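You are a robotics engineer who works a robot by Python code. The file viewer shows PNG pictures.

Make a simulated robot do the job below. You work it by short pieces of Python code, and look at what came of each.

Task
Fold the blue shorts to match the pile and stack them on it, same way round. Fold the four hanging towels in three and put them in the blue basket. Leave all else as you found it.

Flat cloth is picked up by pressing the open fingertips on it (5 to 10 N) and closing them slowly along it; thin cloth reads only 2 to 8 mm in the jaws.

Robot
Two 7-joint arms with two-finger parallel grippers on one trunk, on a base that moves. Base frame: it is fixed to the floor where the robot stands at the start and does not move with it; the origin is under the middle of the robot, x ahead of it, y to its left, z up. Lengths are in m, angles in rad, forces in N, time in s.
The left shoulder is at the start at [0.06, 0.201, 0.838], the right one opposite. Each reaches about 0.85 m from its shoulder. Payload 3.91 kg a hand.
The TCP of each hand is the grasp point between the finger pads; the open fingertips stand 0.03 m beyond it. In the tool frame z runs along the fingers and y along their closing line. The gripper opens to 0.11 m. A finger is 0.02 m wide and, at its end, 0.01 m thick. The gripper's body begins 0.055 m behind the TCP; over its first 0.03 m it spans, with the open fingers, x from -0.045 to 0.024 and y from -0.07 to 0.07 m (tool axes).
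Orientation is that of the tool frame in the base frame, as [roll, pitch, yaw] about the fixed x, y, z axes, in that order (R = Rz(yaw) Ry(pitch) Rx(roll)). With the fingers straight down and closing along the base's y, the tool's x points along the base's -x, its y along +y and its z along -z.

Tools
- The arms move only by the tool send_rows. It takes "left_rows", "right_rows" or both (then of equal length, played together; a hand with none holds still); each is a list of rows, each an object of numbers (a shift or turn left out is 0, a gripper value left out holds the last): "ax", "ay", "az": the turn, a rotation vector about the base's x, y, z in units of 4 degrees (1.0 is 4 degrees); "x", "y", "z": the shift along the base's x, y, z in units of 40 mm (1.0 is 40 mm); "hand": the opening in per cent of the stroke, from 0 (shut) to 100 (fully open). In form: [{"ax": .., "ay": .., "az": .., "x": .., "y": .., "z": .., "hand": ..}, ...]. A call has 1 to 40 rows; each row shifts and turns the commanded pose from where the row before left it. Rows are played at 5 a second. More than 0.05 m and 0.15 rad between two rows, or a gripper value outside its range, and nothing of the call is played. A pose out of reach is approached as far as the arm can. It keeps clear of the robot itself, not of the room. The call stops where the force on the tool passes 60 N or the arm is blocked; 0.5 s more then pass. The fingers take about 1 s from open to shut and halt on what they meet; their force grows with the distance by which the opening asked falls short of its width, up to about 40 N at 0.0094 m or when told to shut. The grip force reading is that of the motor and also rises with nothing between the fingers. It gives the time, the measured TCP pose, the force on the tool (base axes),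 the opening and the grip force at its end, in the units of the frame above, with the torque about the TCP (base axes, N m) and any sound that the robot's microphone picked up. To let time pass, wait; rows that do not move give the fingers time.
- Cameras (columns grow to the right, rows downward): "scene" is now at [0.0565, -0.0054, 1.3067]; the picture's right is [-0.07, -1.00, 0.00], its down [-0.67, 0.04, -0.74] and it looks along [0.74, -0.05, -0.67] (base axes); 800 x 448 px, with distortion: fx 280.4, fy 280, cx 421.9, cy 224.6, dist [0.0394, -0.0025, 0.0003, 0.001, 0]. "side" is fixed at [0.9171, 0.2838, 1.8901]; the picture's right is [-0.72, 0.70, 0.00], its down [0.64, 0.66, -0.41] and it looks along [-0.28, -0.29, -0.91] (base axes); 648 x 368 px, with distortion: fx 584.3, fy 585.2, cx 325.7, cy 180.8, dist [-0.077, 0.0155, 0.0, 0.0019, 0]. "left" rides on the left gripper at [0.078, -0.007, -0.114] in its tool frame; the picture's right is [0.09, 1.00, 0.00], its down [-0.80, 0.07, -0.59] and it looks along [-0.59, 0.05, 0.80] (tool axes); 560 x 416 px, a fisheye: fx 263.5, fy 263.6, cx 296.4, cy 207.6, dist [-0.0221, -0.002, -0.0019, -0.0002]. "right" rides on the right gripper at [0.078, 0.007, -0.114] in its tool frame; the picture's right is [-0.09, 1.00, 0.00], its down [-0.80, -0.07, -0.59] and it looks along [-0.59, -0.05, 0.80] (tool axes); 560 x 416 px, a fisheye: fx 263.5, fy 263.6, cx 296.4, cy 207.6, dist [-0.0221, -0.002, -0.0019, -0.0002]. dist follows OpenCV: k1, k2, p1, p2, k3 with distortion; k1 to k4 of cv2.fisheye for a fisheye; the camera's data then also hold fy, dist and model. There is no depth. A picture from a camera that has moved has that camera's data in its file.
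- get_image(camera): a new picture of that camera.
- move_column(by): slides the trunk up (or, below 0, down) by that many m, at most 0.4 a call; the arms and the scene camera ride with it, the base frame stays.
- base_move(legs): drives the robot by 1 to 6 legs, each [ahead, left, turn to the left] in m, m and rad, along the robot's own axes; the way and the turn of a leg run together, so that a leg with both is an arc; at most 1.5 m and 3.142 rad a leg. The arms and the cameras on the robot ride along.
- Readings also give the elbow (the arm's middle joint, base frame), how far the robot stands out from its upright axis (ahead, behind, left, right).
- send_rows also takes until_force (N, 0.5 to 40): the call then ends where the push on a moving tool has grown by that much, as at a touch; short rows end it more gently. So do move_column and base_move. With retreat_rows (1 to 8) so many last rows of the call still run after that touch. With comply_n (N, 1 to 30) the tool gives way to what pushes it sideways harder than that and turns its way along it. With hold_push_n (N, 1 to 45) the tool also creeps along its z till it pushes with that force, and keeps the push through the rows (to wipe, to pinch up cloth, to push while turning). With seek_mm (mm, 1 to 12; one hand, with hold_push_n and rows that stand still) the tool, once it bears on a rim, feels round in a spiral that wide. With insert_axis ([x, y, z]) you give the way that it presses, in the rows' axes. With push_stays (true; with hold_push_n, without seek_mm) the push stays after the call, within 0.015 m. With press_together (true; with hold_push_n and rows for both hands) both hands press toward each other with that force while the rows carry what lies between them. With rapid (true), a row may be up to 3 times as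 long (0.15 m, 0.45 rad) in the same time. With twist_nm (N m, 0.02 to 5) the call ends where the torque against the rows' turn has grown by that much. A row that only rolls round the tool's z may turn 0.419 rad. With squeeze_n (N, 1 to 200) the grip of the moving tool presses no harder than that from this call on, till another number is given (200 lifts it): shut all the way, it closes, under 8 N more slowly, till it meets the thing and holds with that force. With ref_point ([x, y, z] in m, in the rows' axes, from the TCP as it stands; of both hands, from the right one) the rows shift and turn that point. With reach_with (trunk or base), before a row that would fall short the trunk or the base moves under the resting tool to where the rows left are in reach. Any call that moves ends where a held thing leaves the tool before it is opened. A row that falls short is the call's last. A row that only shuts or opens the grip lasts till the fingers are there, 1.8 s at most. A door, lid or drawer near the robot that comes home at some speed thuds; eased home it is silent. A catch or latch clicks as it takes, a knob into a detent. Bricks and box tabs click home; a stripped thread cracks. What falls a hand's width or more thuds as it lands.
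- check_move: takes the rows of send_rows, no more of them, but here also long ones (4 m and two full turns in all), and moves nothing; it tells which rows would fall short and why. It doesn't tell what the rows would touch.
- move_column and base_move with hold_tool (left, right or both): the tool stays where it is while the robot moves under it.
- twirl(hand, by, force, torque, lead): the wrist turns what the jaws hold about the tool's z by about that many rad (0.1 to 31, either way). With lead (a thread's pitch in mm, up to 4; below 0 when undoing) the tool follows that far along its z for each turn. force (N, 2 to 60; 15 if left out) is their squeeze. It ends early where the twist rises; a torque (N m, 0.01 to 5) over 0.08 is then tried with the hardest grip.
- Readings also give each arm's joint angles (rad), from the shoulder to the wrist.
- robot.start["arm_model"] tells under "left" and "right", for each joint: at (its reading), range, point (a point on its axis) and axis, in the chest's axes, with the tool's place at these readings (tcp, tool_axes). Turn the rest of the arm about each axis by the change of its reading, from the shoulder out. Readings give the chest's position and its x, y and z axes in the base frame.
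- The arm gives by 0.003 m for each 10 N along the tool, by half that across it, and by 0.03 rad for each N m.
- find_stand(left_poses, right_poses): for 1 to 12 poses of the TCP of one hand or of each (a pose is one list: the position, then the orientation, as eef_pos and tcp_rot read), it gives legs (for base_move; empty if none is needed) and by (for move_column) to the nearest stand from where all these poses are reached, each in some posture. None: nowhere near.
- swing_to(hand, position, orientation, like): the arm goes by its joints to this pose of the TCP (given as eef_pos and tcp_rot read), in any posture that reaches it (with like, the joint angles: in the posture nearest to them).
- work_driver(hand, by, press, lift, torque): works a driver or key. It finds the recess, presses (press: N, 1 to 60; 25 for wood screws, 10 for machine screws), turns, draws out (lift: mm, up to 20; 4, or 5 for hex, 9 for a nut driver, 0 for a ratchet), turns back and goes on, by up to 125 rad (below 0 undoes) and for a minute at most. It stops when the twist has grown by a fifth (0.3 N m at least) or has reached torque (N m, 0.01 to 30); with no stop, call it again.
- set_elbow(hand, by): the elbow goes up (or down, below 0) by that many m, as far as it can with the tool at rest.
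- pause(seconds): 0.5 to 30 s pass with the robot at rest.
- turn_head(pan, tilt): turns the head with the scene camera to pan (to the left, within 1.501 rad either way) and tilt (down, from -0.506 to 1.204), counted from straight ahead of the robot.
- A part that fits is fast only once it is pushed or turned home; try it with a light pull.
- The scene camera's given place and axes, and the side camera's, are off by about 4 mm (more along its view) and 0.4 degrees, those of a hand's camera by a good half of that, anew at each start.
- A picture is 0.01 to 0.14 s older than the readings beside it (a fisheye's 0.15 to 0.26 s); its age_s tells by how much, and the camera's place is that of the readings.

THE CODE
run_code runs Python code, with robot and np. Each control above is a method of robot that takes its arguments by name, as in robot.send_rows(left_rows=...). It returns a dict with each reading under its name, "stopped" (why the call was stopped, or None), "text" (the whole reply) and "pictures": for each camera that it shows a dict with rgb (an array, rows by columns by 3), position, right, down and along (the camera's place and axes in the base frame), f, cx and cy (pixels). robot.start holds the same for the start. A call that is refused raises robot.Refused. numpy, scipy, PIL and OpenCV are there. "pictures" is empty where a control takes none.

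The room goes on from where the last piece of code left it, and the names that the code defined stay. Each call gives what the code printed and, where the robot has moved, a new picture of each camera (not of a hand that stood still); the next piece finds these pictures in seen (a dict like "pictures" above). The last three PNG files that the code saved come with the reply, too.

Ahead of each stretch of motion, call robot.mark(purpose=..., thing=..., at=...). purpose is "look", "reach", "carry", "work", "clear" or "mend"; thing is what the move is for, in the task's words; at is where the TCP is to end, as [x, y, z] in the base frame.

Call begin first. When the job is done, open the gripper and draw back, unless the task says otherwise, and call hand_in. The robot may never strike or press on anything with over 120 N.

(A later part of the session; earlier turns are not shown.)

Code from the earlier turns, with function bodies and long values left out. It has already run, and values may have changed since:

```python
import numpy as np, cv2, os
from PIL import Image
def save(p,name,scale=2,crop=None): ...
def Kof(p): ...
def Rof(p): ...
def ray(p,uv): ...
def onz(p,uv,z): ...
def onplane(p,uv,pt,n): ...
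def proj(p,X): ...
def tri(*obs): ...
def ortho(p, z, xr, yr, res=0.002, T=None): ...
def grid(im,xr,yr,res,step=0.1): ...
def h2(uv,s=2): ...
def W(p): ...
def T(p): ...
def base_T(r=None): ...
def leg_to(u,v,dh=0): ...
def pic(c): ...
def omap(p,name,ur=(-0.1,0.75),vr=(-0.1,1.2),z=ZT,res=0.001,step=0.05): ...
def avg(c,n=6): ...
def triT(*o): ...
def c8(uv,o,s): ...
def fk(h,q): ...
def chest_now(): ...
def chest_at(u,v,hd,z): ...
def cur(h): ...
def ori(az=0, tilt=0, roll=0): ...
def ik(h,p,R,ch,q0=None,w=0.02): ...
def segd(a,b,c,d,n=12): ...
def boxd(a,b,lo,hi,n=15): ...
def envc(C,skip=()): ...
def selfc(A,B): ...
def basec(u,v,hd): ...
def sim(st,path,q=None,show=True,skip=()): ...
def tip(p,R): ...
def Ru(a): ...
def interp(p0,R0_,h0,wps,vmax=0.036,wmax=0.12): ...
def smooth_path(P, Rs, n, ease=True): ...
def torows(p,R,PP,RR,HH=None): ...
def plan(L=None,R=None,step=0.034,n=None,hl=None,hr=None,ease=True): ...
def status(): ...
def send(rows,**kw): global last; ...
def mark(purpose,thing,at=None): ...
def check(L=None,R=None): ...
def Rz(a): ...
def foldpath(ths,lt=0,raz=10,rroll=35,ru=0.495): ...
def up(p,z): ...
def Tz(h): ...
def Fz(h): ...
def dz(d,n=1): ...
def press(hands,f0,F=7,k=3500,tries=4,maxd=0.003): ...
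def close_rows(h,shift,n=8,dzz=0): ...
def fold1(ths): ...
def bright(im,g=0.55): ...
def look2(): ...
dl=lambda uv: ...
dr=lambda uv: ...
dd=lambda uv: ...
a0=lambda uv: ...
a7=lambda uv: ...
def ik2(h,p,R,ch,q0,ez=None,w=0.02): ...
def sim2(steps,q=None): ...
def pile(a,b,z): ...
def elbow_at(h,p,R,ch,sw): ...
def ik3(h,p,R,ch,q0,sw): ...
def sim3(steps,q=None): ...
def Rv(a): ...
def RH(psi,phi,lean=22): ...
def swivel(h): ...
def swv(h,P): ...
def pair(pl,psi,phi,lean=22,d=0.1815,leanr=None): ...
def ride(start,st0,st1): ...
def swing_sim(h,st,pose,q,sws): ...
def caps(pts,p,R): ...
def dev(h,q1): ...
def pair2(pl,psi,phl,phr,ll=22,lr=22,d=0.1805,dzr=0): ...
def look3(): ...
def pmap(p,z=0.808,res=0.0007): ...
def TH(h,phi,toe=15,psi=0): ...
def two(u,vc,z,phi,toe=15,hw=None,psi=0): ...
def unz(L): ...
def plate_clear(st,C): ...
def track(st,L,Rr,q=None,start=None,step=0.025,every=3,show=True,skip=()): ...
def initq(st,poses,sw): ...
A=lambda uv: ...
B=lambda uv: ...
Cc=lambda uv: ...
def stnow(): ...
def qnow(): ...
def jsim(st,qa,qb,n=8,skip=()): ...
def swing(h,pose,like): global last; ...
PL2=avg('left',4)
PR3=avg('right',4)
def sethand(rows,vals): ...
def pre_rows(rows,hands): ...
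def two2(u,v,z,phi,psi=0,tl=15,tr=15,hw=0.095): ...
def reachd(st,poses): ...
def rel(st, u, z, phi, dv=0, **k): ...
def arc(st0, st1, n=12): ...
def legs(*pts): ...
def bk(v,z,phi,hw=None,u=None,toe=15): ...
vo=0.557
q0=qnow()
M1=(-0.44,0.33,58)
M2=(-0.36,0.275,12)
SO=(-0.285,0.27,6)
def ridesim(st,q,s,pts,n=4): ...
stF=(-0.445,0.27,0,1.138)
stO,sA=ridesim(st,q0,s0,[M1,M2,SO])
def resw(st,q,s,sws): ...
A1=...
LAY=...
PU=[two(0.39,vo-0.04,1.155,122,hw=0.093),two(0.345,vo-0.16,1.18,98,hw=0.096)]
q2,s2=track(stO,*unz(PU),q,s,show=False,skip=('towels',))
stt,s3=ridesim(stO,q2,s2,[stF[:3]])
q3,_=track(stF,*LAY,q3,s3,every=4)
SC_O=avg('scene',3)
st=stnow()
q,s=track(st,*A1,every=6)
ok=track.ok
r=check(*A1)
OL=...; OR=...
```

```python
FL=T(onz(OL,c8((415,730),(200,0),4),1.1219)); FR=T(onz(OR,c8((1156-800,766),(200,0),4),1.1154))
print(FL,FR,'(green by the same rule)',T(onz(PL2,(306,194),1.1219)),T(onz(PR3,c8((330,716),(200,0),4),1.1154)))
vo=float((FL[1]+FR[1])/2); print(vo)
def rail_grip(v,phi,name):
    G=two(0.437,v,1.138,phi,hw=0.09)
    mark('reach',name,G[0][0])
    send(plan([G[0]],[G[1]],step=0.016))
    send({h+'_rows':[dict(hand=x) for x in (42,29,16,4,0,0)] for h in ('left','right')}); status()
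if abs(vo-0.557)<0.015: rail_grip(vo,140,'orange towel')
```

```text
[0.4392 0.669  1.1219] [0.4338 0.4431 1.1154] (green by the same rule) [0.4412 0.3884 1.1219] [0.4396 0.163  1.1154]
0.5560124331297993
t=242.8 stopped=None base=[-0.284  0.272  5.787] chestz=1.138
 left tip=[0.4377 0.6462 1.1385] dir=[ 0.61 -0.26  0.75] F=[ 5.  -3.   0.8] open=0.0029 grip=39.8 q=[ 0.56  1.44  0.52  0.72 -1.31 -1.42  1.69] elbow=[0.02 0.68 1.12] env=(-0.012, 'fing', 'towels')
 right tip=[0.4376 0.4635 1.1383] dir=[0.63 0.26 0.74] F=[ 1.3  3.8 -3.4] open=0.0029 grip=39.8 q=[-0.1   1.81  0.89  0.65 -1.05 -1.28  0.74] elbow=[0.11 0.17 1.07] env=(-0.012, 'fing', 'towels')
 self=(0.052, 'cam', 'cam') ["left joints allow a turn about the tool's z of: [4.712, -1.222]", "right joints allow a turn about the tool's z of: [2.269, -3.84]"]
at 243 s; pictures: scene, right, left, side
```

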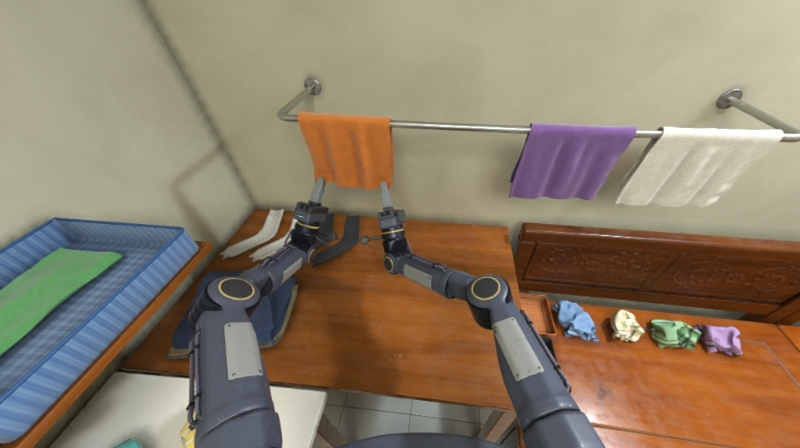

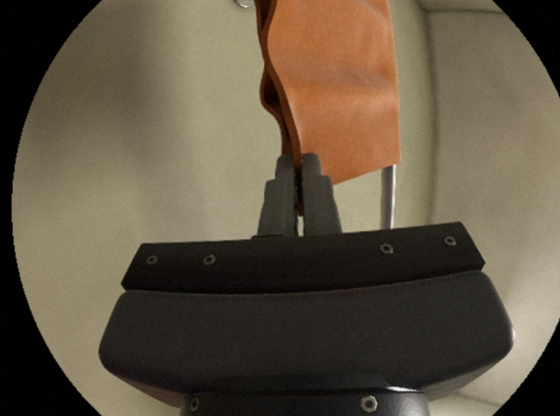

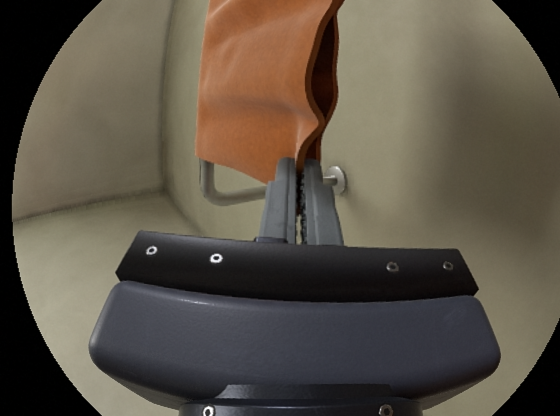

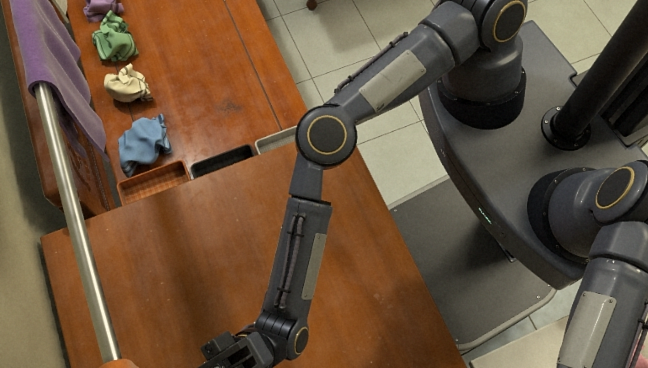

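```python
st=stnow(); HW=0.0965; vc=0.273
PU=unz([two(0.385,vo-0.025,1.157,118,hw=0.093),two(0.32,vo-0.10,1.19,90)])
q2,s2=track(st,*PU,every=5,skip=('towels',)); ok=track.ok; r=check(*PU)
stt,s3=ridesim(st,q2,s2,[stF[:3]])
CEN=unz([two(0.13,vc+0.01,1.19,76)])
q3,s3=track(stF,*CEN,q2,s3,every=4)
LAY=unz([two(0.02,vc,1.175,36),two(-0.02,vc,1.148,16),two(-0.008,vc,1.117,12),two(0.15,vc,1.04,15),two(0.307,vc,0.885,24),two(0.244,vc,0.885,32),two(0.179,vc,0.85,42),two(0.134,vc,0.803,50)])
q3=resw(stF,q3,s3,{'left':54,'right':54}); track(stF,*LAY,q3,s3,every=7)
if ok and 'every row' in r['text']:
    mark('work','orange towel',PU[0][-1][0])
    send(plan(*PU,step=0.028)); status()
```

```text
l e0.000 q[ 0.6  1.3  0.5  1.1 -1.3 -1.3  1.6] sw48 elz1.17 (0.048, 'up', 'bN') | r e0.000 q[ 0.   1.7  0.9  1.  -0.9 -1.3  0.5] sw80 elz1.09 (0.258, 'fing', 'wallB') | (0.054, 'cam', 'cam')
l e0.000 q[ 0.7  0.9  0.5  1.6 -1.1 -1.1  1.5] sw41 elz1.28 (0.065, 'fore', 'bN') | r e0.000 q[ 0.2  1.6  1.1  1.6 -0.4 -1.3  0.2] sw86 elz1.12 (0.306, 'fore', 'whitecloths') | (0.058, 'cam', 'cam')
l e0.000 q[ 0.7  0.5  0.5  1.9 -0.8 -0.7  1.5] sw34 elz1.39 (0.127, 'sh', 'whitecloths') | r e0.000 q[ 0.3  1.4  1.3  1.9  0.1 -1.4 -0.1] sw90 elz1.17 (0.358, 'fing', 'wallB') | (0.063, 'cam', 'cam')
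   WORST env (0.04, 'up', 'bN', 'left') self (0.053, 'cam', 'cam') plate 0.191 err 0.000 joint margin 0.29
every row is in reach
   ride worst (0.098, 'fing', 'towels', 'left') base [0.032 0.034 0.102] tips [array([0.184, 0.488, 1.19 ]), array([0.165, 0.296, 1.19 ])]
l e0.000 q[ 0.5  0.4  0.5  2.  -0.5 -0.6  1.4] sw32 elz1.41 (0.132, 'sh', 'whitecloths') | r e0.000 q[ 0.5  1.3  1.4  2.   0.3 -1.3 -0.1] sw91 elz1.18 (0.265, 'fing', 'towels') | (0.063, 'cam', 'cam')
l e0.000 q[ 0.1  0.3  0.4  2.1  0.2 -0.6  1. ] sw28 elz1.44 (0.132, 'sh', 'whitecloths') | r e0.000 q[ 0.7  1.2  1.6  2.1  0.6 -1.2 -0.3] sw93 elz1.19 (0.287, 'fing', 'towels') | (0.063, 'cam', 'cam')
   WORST env (0.132, 'sh', 'whitecloths', 'left') self (0.063, 'cam', 'cam') plate 0.217 err 0.000 joint margin 0.53
   resw left 27.7 -> 54 dz -0.079 [ 0.73  0.6   1.2   2.13  0.55 -0.72  0.36] (0.132, 'sh', 'whitecloths')
   resw right 92.8 -> 54 dz 0.169 [ 0.61  0.63  1.16  2.11  0.59 -0.79  0.35] (0.389, 'sh', 'whitecloths')
l e0.000 q[ 0.8  0.3  1.3  2.1  1.7 -0.5 -0.3] sw38 elz1.43 (0.132, 'sh', 'whitecloths') | r e0.000 q[ 0.7  0.3  1.3  2.1  1.6 -0.5 -0.2] sw40 elz1.42 (0.353, 'fing', 'towels') | (0.063, 'cam', 'cam')
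l e0.000 q[ 0.8  0.4  1.5  1.9  2.3 -1.1 -0.7] sw53 elz1.39 (0.132, 'sh', 'whitecloths') | r e0.000 q[ 0.8  0.4  1.5  1.9  2.3 -1.1 -0.7] sw54 elz1.39 (0.389, 'sh', 'whitecloths') | (0.063, 'cam', 'cam')
l e0.000 q[ 0.5  0.8  1.1  1.6  2.1 -1.1 -0.8] sw64 elz1.32 (0.132, 'sh', 'whitecloths') | r e0.000 q[ 0.5  0.8  1.1  1.6  2.1 -1.1 -0.7] sw65 elz1.32 (0.286, 'body', 'towels') | (0.063, 'cam', 'cam')
l e0.000 q[ 0.3  1.2  1.   1.1  1.9 -1.  -1. ] sw70 elz1.21 (0.132, 'sh', 'whitecloths') | r e0.000 q[ 0.3  1.2  1.   1.1  1.9 -1.  -1. ] sw71 elz1.21 (0.145, 'body', 'towels') | (0.063, 'cam', 'cam')
l e0.000 q[ 0.4  1.3  0.8  1.2  1.7 -0.7 -0.9] sw67 elz1.18 (0.132, 'sh', 'whitecloths') | r e0.000 q[ 0.4  1.3  0.8  1.2  1.7 -0.7 -0.9] sw67 elz1.18 (0.171, 'body', 'towels') | (0.063, 'cam', 'cam')
l e0.000 q[ 0.8  1.6  0.9  1.8  0.2 -0.8  0. ] sw85 elz1.05 (0.069, 'up', 'shelf') | r e0.000 q[ 0.8  1.6  0.9  1.8  0.2 -0.8  0. ] sw85 elz1.05 (0.326, 'cam', 'whitecloths') | (0.063, 'cam', 'cam')
   WORST env (0.069, 'up', 'shelf', 'left') self (0.063, 'cam', 'cam') plate 0.173 err 0.000 joint margin 0.48
t=245.8 stopped=None base=[-0.284  0.272  5.787] chestz=1.138
 left tip=[0.3198 0.5521 1.1904] dir=[ 0.96 -0.26 -0.  ] F=[ 3.5  0.2 -2.2] open=0.0029 grip=40.1 q=[ 0.7   0.49  0.61  1.94 -0.78 -0.66  1.54] elbow=[-0.15  0.68  1.38] env=(0.098, 'fing', 'towels')
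 right tip=[0.3198 0.3591 1.1902] dir=[0.96 0.26 0.  ] F=[ 0.6  2.7 -2.7] open=0.0029 grip=40.1 q=[ 0.32  1.39  1.37  1.92  0.12 -1.41 -0.1 ] elbow=[ 0.12 -0.01  1.16] env=(0.098, 'fing', 'towels')
 self=(0.064, 'cam', 'cam') ["left joints allow a turn about the tool's z of: [5.76, -4.538]", "right joints allow a turn about the tool's z of: [3.84, -5.76]"]
at 246 s; pictures: scene, right, left, side
```

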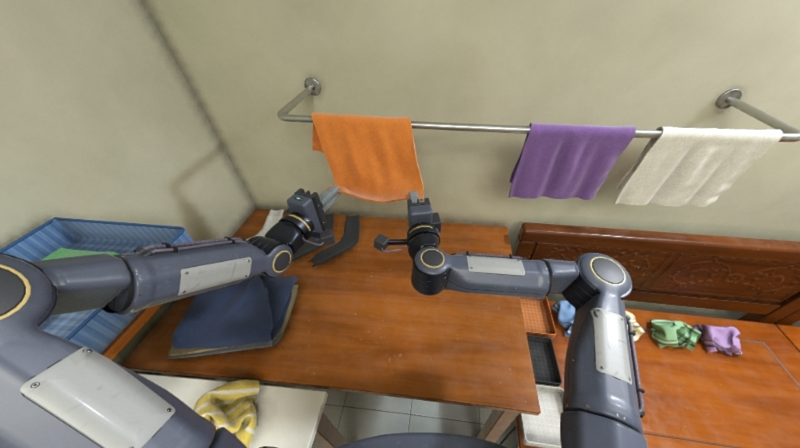

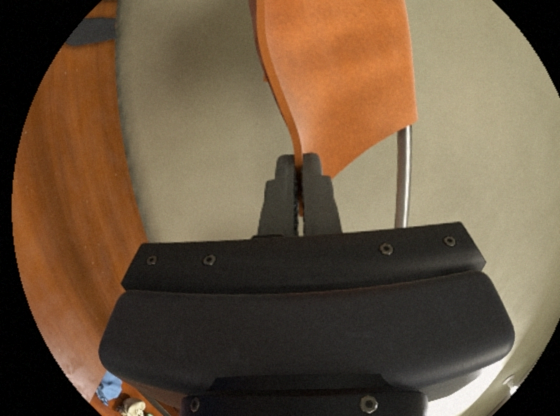

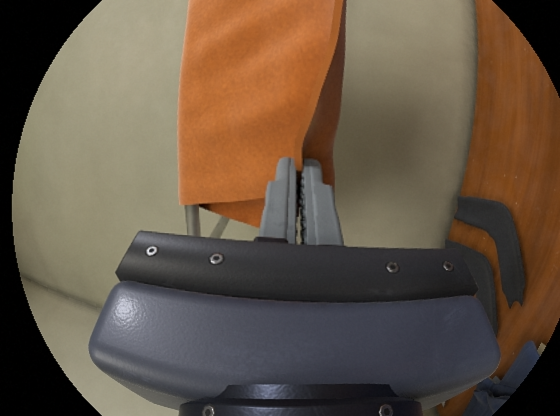

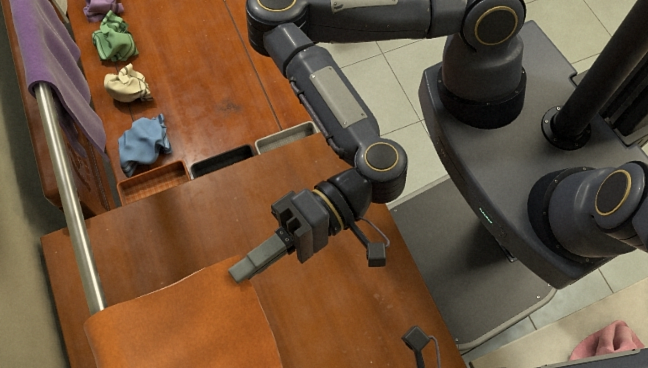

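```python
mark('carry','orange towel',[-0.01,0.37,1.14])
last=robot.base_move(legs=legs(stF[:3])); status()
st=stnow()
q3,s3=track(st,*CEN,every=9); r=check(*CEN)
send(plan(*CEN,step=0.03))
def even(sws):
    global last
    st=stnow(); ch=chest_at(*st)
    for h,sw in sws.items():
        if abs(swivel(h)-sw)<7: continue
        p,R=cur(h); dzz=elbow_at(h,p,R,ch,sw)[2]-elbow_at(h,p,R,ch,swivel(h))[2]
        last=robot.set_elbow(hand=h,by=float(dzz)); print(h,'by %.3f'%dzz,swivel(h),last['stopped'])
even({'left':52,'right':52}); status()
```

```text
t=247.4 stopped=None base=[-0.45   0.264 -0.057] chestz=1.138
 left tip=[0.1872 0.4861 1.1889] dir=[ 0.93 -0.36 -0.01] F=[ 3.6 -0.1 -2.6] open=0.0029 grip=39.9 q=[ 0.7   0.49  0.6   1.93 -0.78 -0.65  1.54] elbow=[-0.26  0.66  1.38] env=(0.136, 'sh', 'whitecloths')
 right tip=[0.1675 0.2938 1.1889] dir=[ 0.99  0.16 -0.  ] F=[ 1.   2.7 -2.3] open=0.0029 grip=40.0 q=[ 0.32  1.39  1.37  1.91  0.12 -1.4  -0.1 ] elbow=[-0.07 -0.06  1.16] env=(0.25, 'fing', 'towels')
 self=(0.065, 'cam', 'cam') []
l e0.000 q[ 0.2  0.3  0.4  2.1  0.2 -0.5  1. ] sw28 elz1.43 (0.136, 'sh', 'whitecloths') | r e0.000 q[ 0.7  1.2  1.6  2.1  0.6 -1.2 -0.3] sw95 elz1.18 (0.287, 'fing', 'towels') | (0.063, 'cam', 'cam')
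   WORST env (0.136, 'sh', 'whitecloths', 'left') self (0.063, 'cam', 'cam') plate 0.221 err 0.000 joint margin 0.54
every row is in reach
left by -0.070 52.1 None
right by 0.186 51.8 None
t=253.7 stopped=None base=[-0.45   0.264 -0.057] chestz=1.138
 left tip=[0.1278 0.3809 1.191 ] dir=[ 0.94 -0.26 -0.23] F=[ 2.8  0.5 -2.7] open=0.0029 grip=39.5 q=[ 0.76  0.56  1.2   2.14  0.52 -0.68  0.41] elbow=[-0.26  0.68  1.37] env=(0.136, 'sh', 'whitecloths')
 right tip=[0.1283 0.1881 1.191 ] dir=[ 0.94  0.26 -0.23] F=[ 0.3  2.  -2.7] open=0.0029 grip=40.0 q=[ 0.57  0.6   1.12  2.12  0.59 -0.81  0.39] elbow=[-0.23 -0.13  1.37] env=(0.289, 'fing', 'towels')
 self=(0.063, 'cam', 'cam') []
at 254 s; pictures: scene, right, left, side
```

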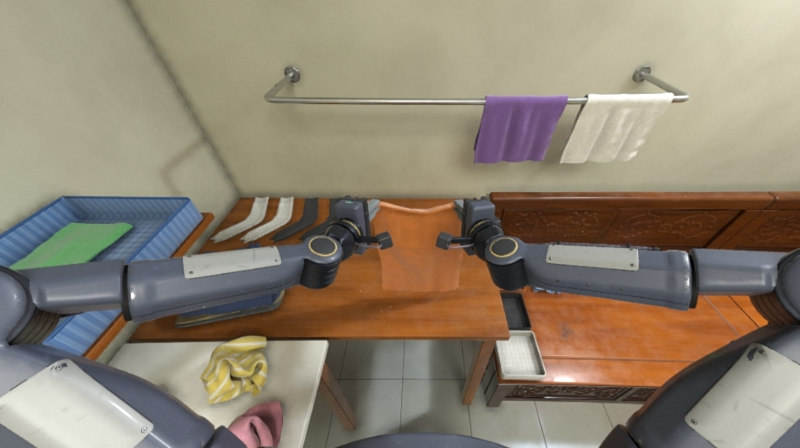

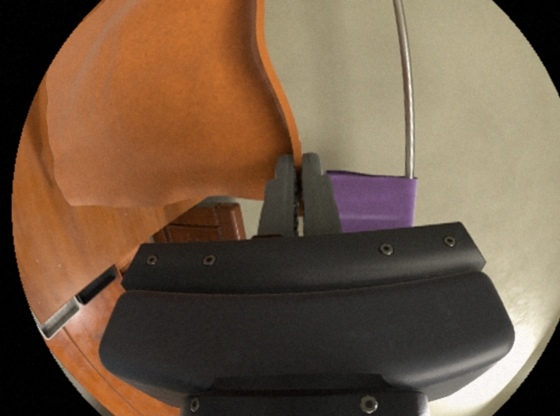

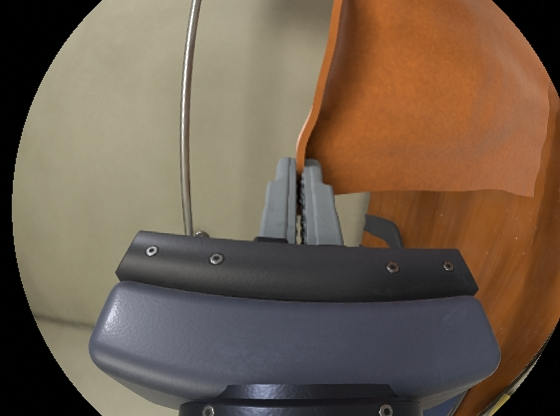

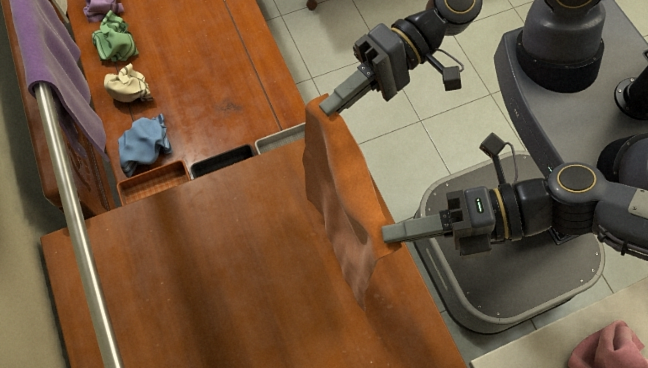

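```python
def go(P,purpose,name,step=0.026,show=99,skip=(),hand=None,pre=None):
    st=stnow(); track(st,*P,every=show,skip=skip); r=check(*P)
    if not ('every row is in reach' in r['text']): raise SystemExit('short')
    if not track.ok: raise SystemExit('tight')
    mark(purpose,name,P[0][-1][0]); rows=plan(*P,step=step)
    if hand: rows=sethand(rows,hand)
    if pre: rows=pre_rows(rows,pre)
    send(rows); status()
def hemlook():
    a=avg('scene',3); d=avg('side',3)
    Image.fromarray(np.vstack([omap(a,None,(-0.08,0.06),(0.1,0.45),z=0.783,res=0.0003,step=0.02),omap(d,None,(-0.08,0.06),(0.1,0.45),z=0.783,res=0.0003,step=0.02)])).save('a.png')
def lay(name,uend=0.302):
    go(unz([two(0.02,vc,1.175,36),two(-0.022,vc,1.147,16),two(-0.015,vc,1.117,12)]),'carry',name,step=0.028)
    go(unz([two(0.05,vc,1.095,13),two(0.14,vc,1.035,15),two(0.24,vc,0.945,20),two(uend,vc,0.885,24)]),'work',name,step=0.028)
    hemlook()
lay('orange towel')
```

```text
l e0.000 q[ 0.7  0.5  1.3  1.9  2.4 -1.1 -0.7] sw56 elz1.37 (0.136, 'sh', 'whitecloths') | r e0.000 q[ 0.6  0.6  1.3  1.9  2.3 -1.1 -0.7] sw57 elz1.37 (0.382, 'body', 'towels') | (0.063, 'cam', 'cam')
   WORST env (0.136, 'sh', 'whitecloths', 'left') self (0.063, 'cam', 'cam') plate 0.258 err 0.000 joint margin 0.46
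every row is in reach
t=258.8 stopped=None base=[-0.45   0.264 -0.057] chestz=1.137
 left tip=[-0.0151  0.3693  1.1171] dir=[ 0.19 -0.26 -0.95] F=[ 0.1  1.2 -0.7] open=0.0029 grip=40.0 q=[ 0.64  0.41  1.19  1.88  2.5  -1.04 -0.83] elbow=[-0.28  0.65  1.4 ] env=(0.136, 'sh', 'whitecloths')
 right tip=[-0.015   0.1758  1.1175] dir=[ 0.2   0.26 -0.94] F=[-0.1  0.4 -1.3] open=0.0029 grip=39.6 q=[ 0.59  0.45  1.21  1.88  2.44 -1.06 -0.74] elbow=[-0.26 -0.12  1.4 ] env=(0.383, 'body', 'towels')
 self=(0.063, 'cam', 'cam') ["left joints allow a turn about the tool's z of: [2.618, -4.014]", "right joints allow a turn about the tool's z of: [4.014, -2.618]"]
l e0.000 q[ 0.2  1.4  0.8  0.8  2.  -0.9 -1.2] sw65 elz1.16 (0.133, 'body', 'towels') | r e0.000 q[ 0.2  1.4  0.8  0.7  2.  -0.9 -1.2] sw67 elz1.16 (0.133, 'body', 'towels') | (0.063, 'cam', 'cam')
   WORST env (0.133, 'body', 'towels', 'left') self (0.063, 'cam', 'cam') plate 0.257 err 0.000 joint margin 0.43
every row is in reach
t=263.4 stopped=None base=[-0.45   0.264 -0.057] chestz=1.137
 left tip=[0.302  0.3692 0.8846] dir=[ 0.4  -0.26 -0.88] F=[ 0.6  1.3 -1.2] open=0.0029 grip=39.4 q=[ 0.25  1.38  0.8   0.83  2.01 -0.83 -1.2 ] elbow=[-0.07  0.57  1.17] env=(0.134, 'body', 'towels')
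 right tip=[0.3022 0.1769 0.884 ] dir=[ 0.39  0.26 -0.88] F=[-0.5  0.8 -1.5] open=0.0029 grip=40.5 q=[ 0.22  1.4   0.83  0.81  1.98 -0.86 -1.18] elbow=[-0.06 -0.03  1.17] env=(0.133, 'body', 'towels')
 self=(0.063, 'cam', 'cam') ["left joints allow a turn about the tool's z of: [1.745, -4.538]", "right joints allow a turn about the tool's z of: [4.363, -1.745]"]
at 264 s; pictures: scene, right, left, side, a.png
```

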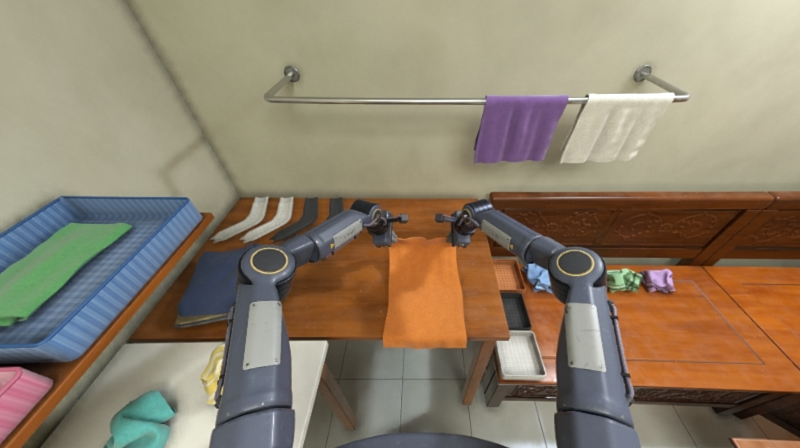

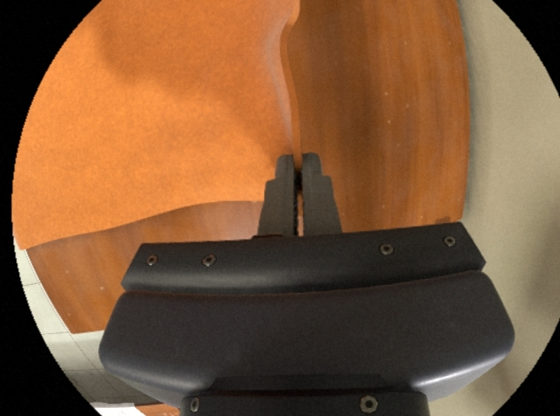

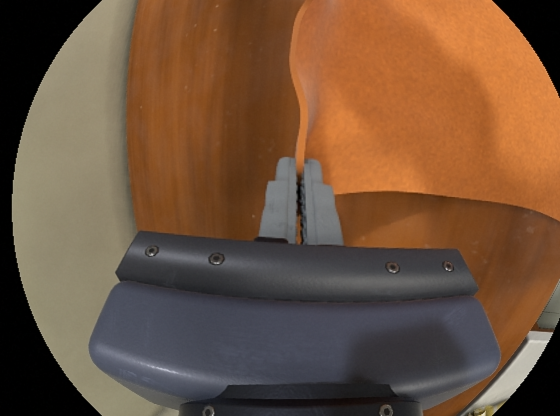

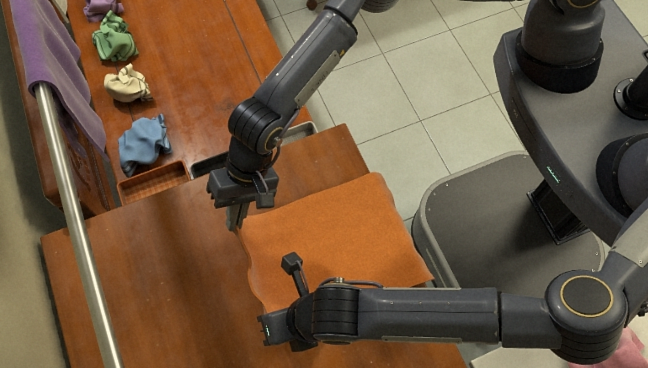

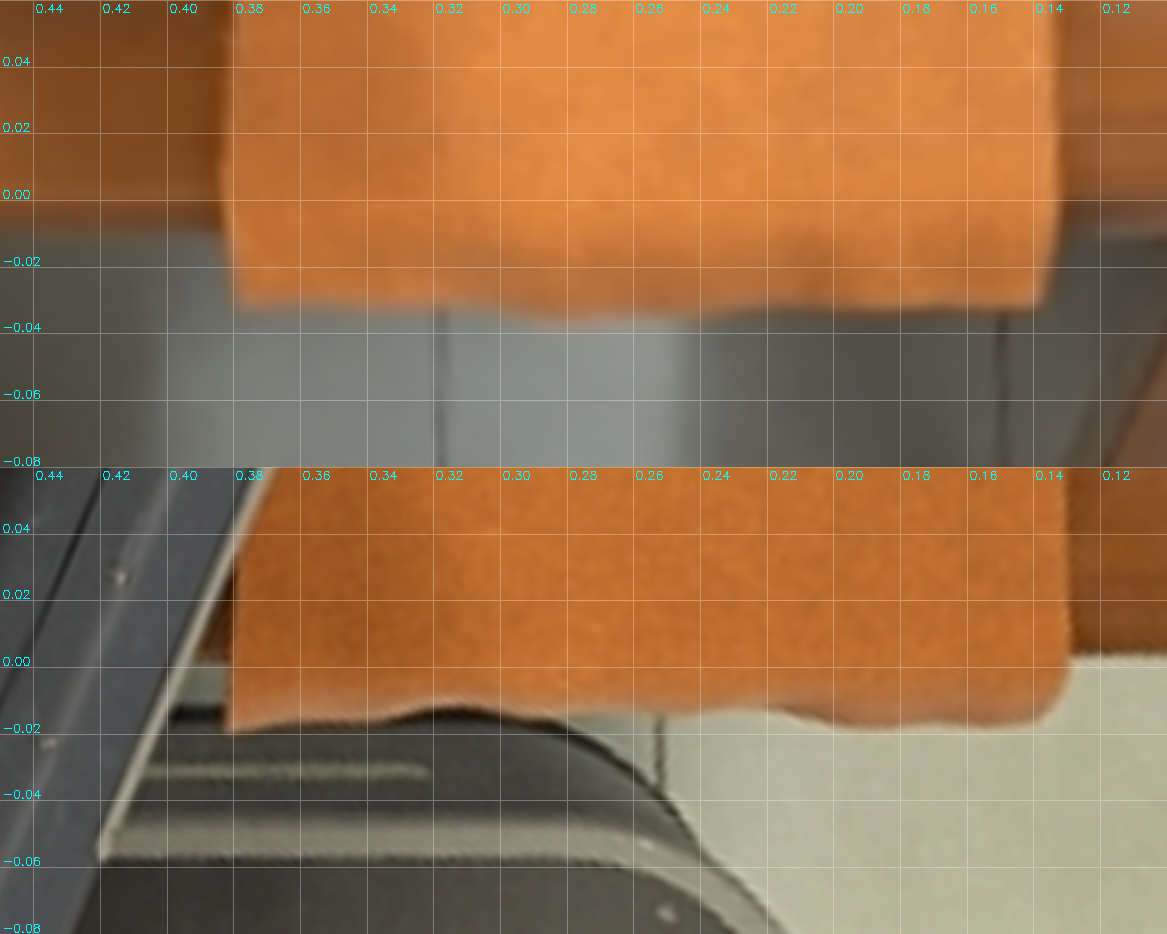

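```python
d=avg('side',3); a=avg('scene',3)
Image.fromarray(np.hstack([omap(a,None,(-0.05,0.3),(0.08,0.44),z=0.783,res=0.0005),omap(d,None,(-0.05,0.3),(0.08,0.44),z=0.783,res=0.0005)])).save('a.png')
```

```text
at 264 s; pictures: a.png
```

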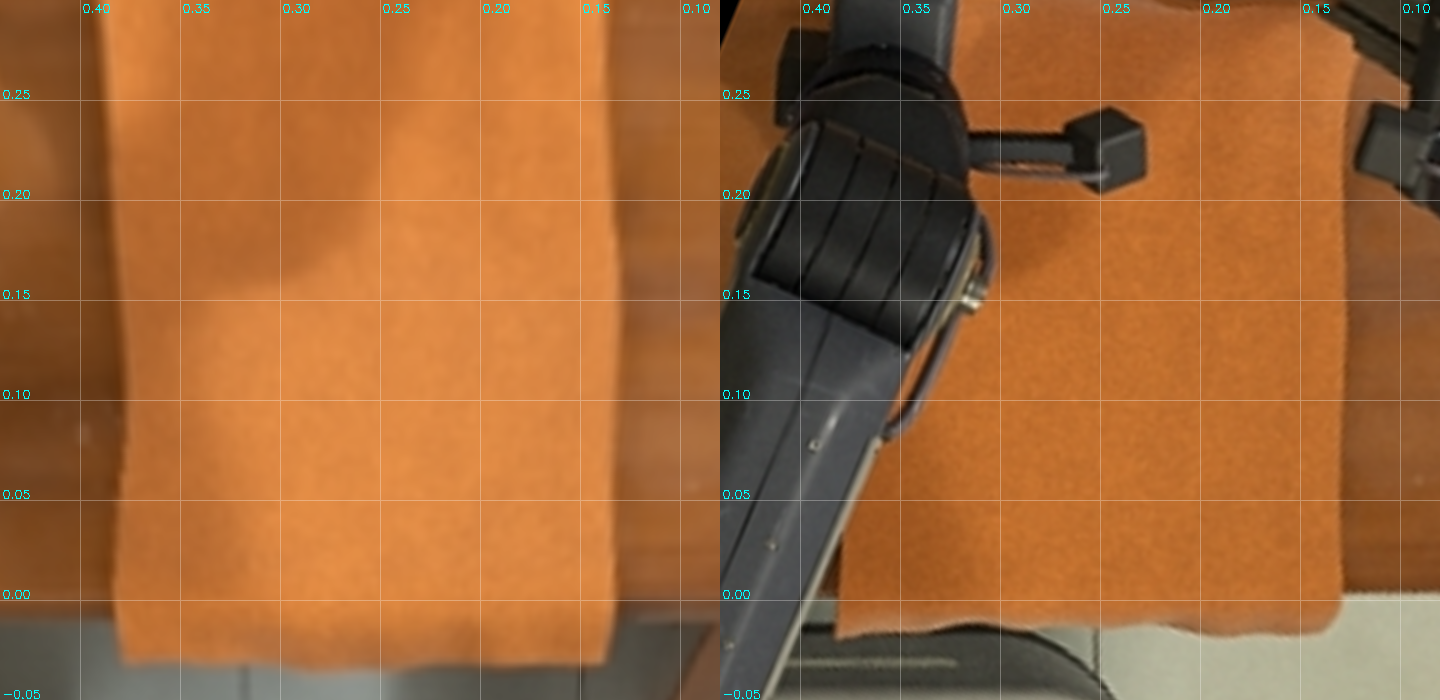

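```python
def fold1(name,u0,v0,vf,vh,uf=0.138):
    go(unz([two(u0,v0,0.885,25),two(0.244,(v0+vf)/2,0.885,32),two(0.181,vf,0.85,42),two(uf,vf,0.803,50)]),'work',name,step=0.022)
    go(unz([two(uf-0.04,vf,0.81,50),two(0.02,vh,0.828,51),two(-0.026,vh,0.812,54),two(-0.021,vh,0.795,55)]),'reach',name,step=0.02,hand=[(0,14),(0.3,14),(0.75,50),(1,50)],pre=[14,14])
def look2(ur=(-0.08,0.28)):
    a=avg('scene',2); d=avg('side',2)
    Image.fromarray(np.hstack([omap(a,None,ur,(0.08,0.44),z=0.786,res=0.0005),omap(d,None,ur,(0.08,0.44),z=0.786,res=0.0005)])).save('a.png')
go(unz([two(0.308,vc,0.885,25)]),'work','orange towel',step=0.02) if False else None
P=unz([two(0.308,vc,0.885,25)]); send(plan(*P,n=1,ease=False))
def fold1(name,v0,vf,vh,uf=0.138):
    go(unz([two(0.244,(v0+vf)/2,0.885,32),two(0.181,vf,0.85,42),two(uf,vf,0.803,50)]),'work',name,step=0.022)
    go(unz([two(uf-0.04,vf,0.81,50),two(0.02,vh,0.828,51),two(-0.026,vh,0.812,54),two(-0.021,vh,0.795,55)]),'reach',name,step=0.02,hand=[(0,14),(0.3,14),(0.75,50),(1,50)],pre=[14,14])
fold1('orange towel',vc,0.264,0.268); look2()
```

```text
l e0.000 q[ 0.7  1.5  0.8  1.8  0.2 -0.8  0.2] sw78 elz1.08 (0.081, 'up', 'shelf') | r e0.000 q[ 0.7  1.5  0.8  1.8  0.2 -0.8  0.1] sw79 elz1.08 (0.336, 'cam', 'whitecloths') | (0.063, 'cam', 'cam')
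   WORST env (0.081, 'up', 'shelf', 'left') self (0.063, 'cam', 'cam') plate 0.185 err 0.000 joint margin 0.54
every row is in reach
t=267.4 stopped=None base=[-0.45   0.264 -0.057] chestz=1.138
 left tip=[0.1385 0.3607 0.8028] dir=[ 0.74 -0.26 -0.63] F=[ 2.   1.2 -2.2] open=0.0029 grip=40.1 q=[ 0.64  1.42  0.69  1.82  0.18 -0.75  0.35] elbow=[-0.12  0.67  1.12] env=(0.094, 'up', 'bN')
 right tip=[0.1372 0.1674 0.8027] dir=[ 0.74  0.26 -0.62] F=[ 0.   1.5 -2.5] open=0.0029 grip=40.1 q=[ 0.66  1.43  0.7   1.83  0.17 -0.76  0.34] elbow=[-0.12 -0.15  1.11] env=(0.335, 'cam', 'whitecloths')
 self=(0.062, 'cam', 'cam') ["left joints allow a turn about the tool's z of: [6.109, -3.665]", "right joints allow a turn about the tool's z of: [3.665, -6.109]"]
l e0.000 q[ 0.9  1.6  0.5  2.2 -0.3 -1.2  0.4] sw78 elz1.05 (0.062, 'up', 'shelf') | r e0.000 q[ 0.9  1.6  0.5  2.2 -0.3 -1.2  0.4] sw80 elz1.04 (0.326, 'cam', 'whitecloths') | (0.063, 'cam', 'cam')
   WORST env (0.054, 'up', 'shelf', 'left') self (0.063, 'cam', 'cam') plate 0.022 err 0.000 joint margin 0.36
every row is in reach
t=271.1 stopped=None base=[-0.45   0.264 -0.057] chestz=1.138
 left tip=[-0.0214  0.3645  0.7948] dir=[ 0.79 -0.26 -0.55] F=[ 2.4  0.9 -1.8] open=0.0554 grip=0.0 q=[ 0.88  1.57  0.49  2.26 -0.31 -1.2   0.43] elbow=[-0.17  0.71  1.05] env=(0.062, 'up', 'shelf')
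 right tip=[-0.0205  0.1718  0.7951] dir=[ 0.79  0.26 -0.56] F=[ 0.4  1.5 -2. ] open=0.0547 grip=0.0 q=[ 0.86  1.59  0.5   2.25 -0.29 -1.22  0.42] elbow=[-0.17 -0.18  1.04] env=(0.326, 'cam', 'whitecloths')
 self=(0.064, 'cam', 'cam') ["left joints allow a turn about the tool's z of: [5.76, -0.873]", "right joints allow a turn about the tool's z of: [0.873, -5.411]"]
at 271 s; pictures: scene, right, left, side, a.png
```

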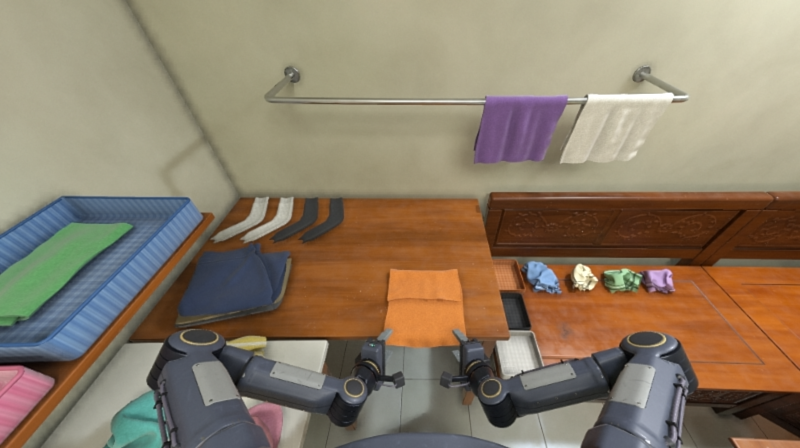

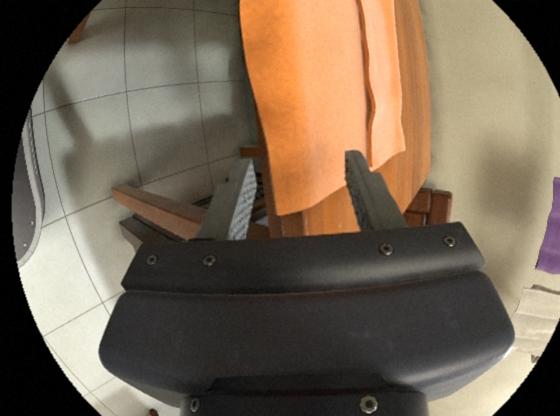

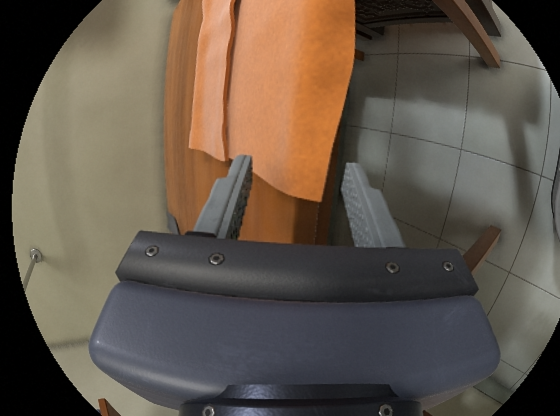

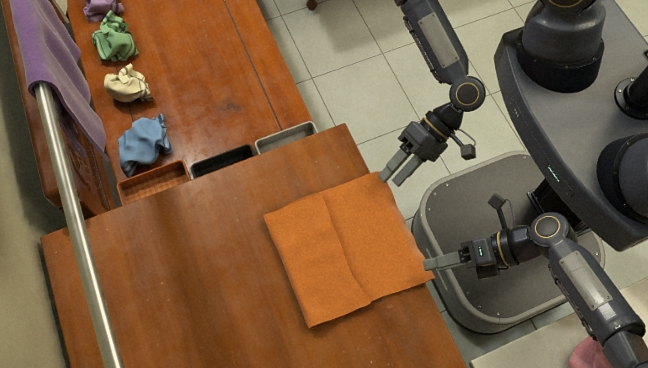

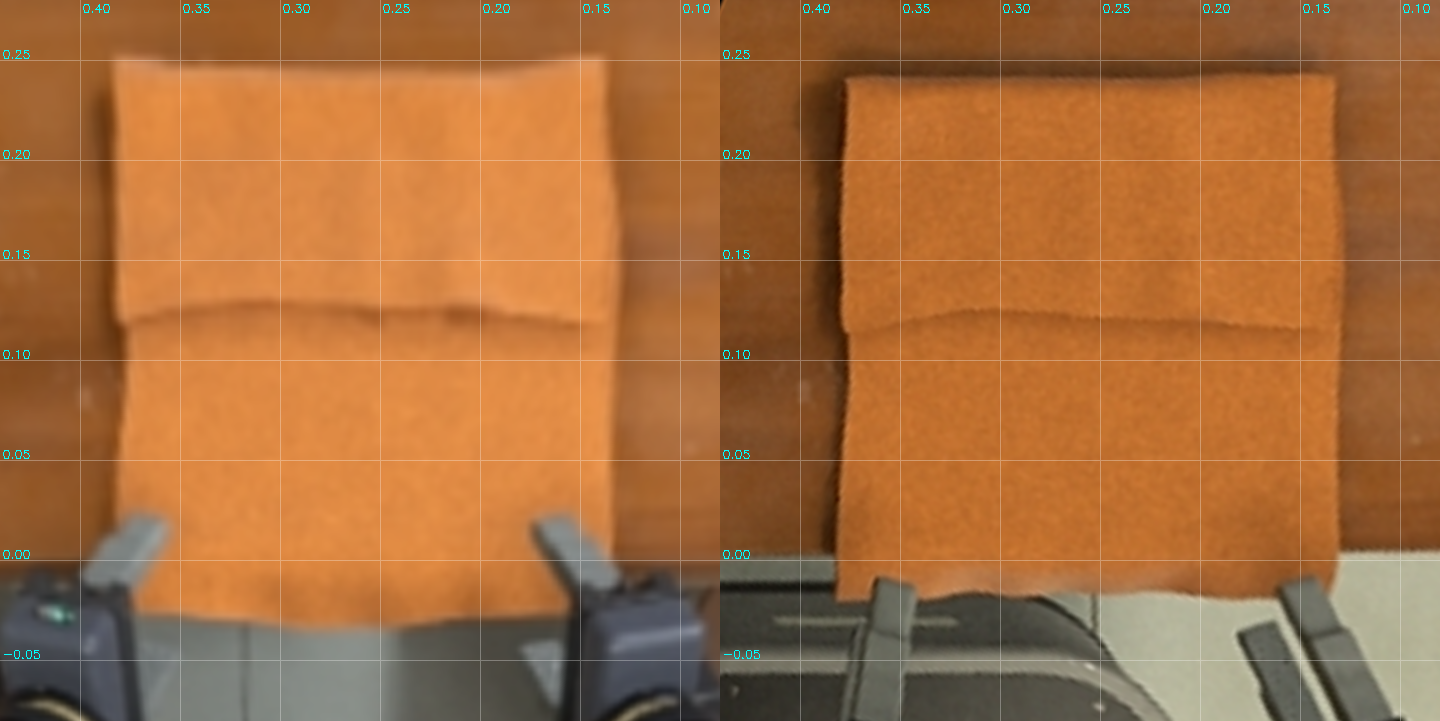

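```python
def scoop(name,v,hw,zc=0.774,zend=0.786,uc_=0.008,uend=-0.006):
    mark('reach',name,two(uend,v,zend,55,hw=hw)[0][0])
    send(plan(*unz([two(-0.013,v,zc+0.013,55,hw=hw),two(uc_,v,zc,55,hw=hw)]),step=0.016))
    rows=sethand(plan(*unz([two(uend,v,zend,55,hw=hw)]),n=6,ease=False),[(0,50),(1,0)])
    send({k:x+[dict(hand=0.0)]*2 for k,x in rows.items()}); status()
vh=0.268
scoop('orange towel',vh,HW)
d0=avg('side',2); m0=omap(d0,None,(-0.16,0.26),(0.08,0.44),z=0.786,res=0.0005)
if max(last['left_opening'],last['right_opening'])<0.009 and min(last['left_opening'],last['right_opening'])>0.002:
    go(unz([two(-0.06,vh,0.793,42),two(-0.122,vh,0.80,22)]),'work','orange towel',step=0.02)
d=avg('side',2)
Image.fromarray(np.hstack([m0,omap(d,None,(-0.16,0.26),(0.08,0.44),z=0.786,res=0.0005)])).save('a.png')
```

```text
t=274.2 stopped=None base=[-0.45   0.264 -0.057] chestz=1.138
 left tip=[-0.006   0.3647  0.787 ] dir=[ 0.79 -0.26 -0.55] F=[ 2.8  1.  -1.1] open=0.0029 grip=40.1 q=[ 0.87  1.57  0.51  2.2  -0.29 -1.16  0.44] elbow=[-0.17  0.71  1.05] env=(0.065, 'up', 'shelf')
 right tip=[-0.0062  0.1711  0.7862] dir=[ 0.79  0.26 -0.55] F=[ 0.8  1.9 -2. ] open=0.0032 grip=18.6 q=[ 0.85  1.6   0.51  2.2  -0.28 -1.18  0.44] elbow=[-0.16 -0.17  1.04] env=(0.325, 'cam', 'whitecloths')
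 self=(0.063, 'cam', 'cam') ["left joints allow a turn about the tool's z of: [5.76, -1.222]", "right joints allow a turn about the tool's z of: [1.222, -5.76]"]
l e0.000 q[ 0.7  1.3  0.6  2.4  0.5 -1.   0.4] sw69 elz1.14 (0.063, 'up', 'bN') | r e0.000 q[ 0.7  1.4  0.7  2.4  0.5 -1.   0.4] sw72 elz1.13 (0.338, 'cam', 'whitecloths') | (0.063, 'cam', 'cam')
   WORST env (0.057, 'up', 'shelf', 'left') self (0.063, 'cam', 'cam') plate 0.017 err 0.000 joint margin 0.22
every row is in reach
t=277.0 stopped=None base=[-0.45   0.264 -0.057] chestz=1.137
 left tip=[-0.1216  0.3642  0.7998] dir=[ 0.36 -0.26 -0.89] F=[ 1.   1.5 -1.3] open=0.0029 grip=39.9 q=[ 0.76  1.34  0.63  2.45  0.5  -1.03  0.39] elbow=[-0.15  0.71  1.13] env=(0.06, 'up', 'bN')
 right tip=[-0.1218  0.1715  0.8004] dir=[ 0.36  0.26 -0.89] F=[ 0.8  1.2 -1.6] open=0.0032 grip=18.3 q=[ 0.76  1.37  0.66  2.44  0.52 -1.07  0.37] elbow=[-0.15 -0.18  1.12] env=(0.339, 'cam', 'whitecloths')
 self=(0.063, 'cam', 'cam') ["left joints allow a turn about the tool's z of: [0.873, -1.92]", "right joints allow a turn about the tool's z of: [1.745, -0.873]"]
at 277 s; pictures: scene, right, left, side, a.png
```

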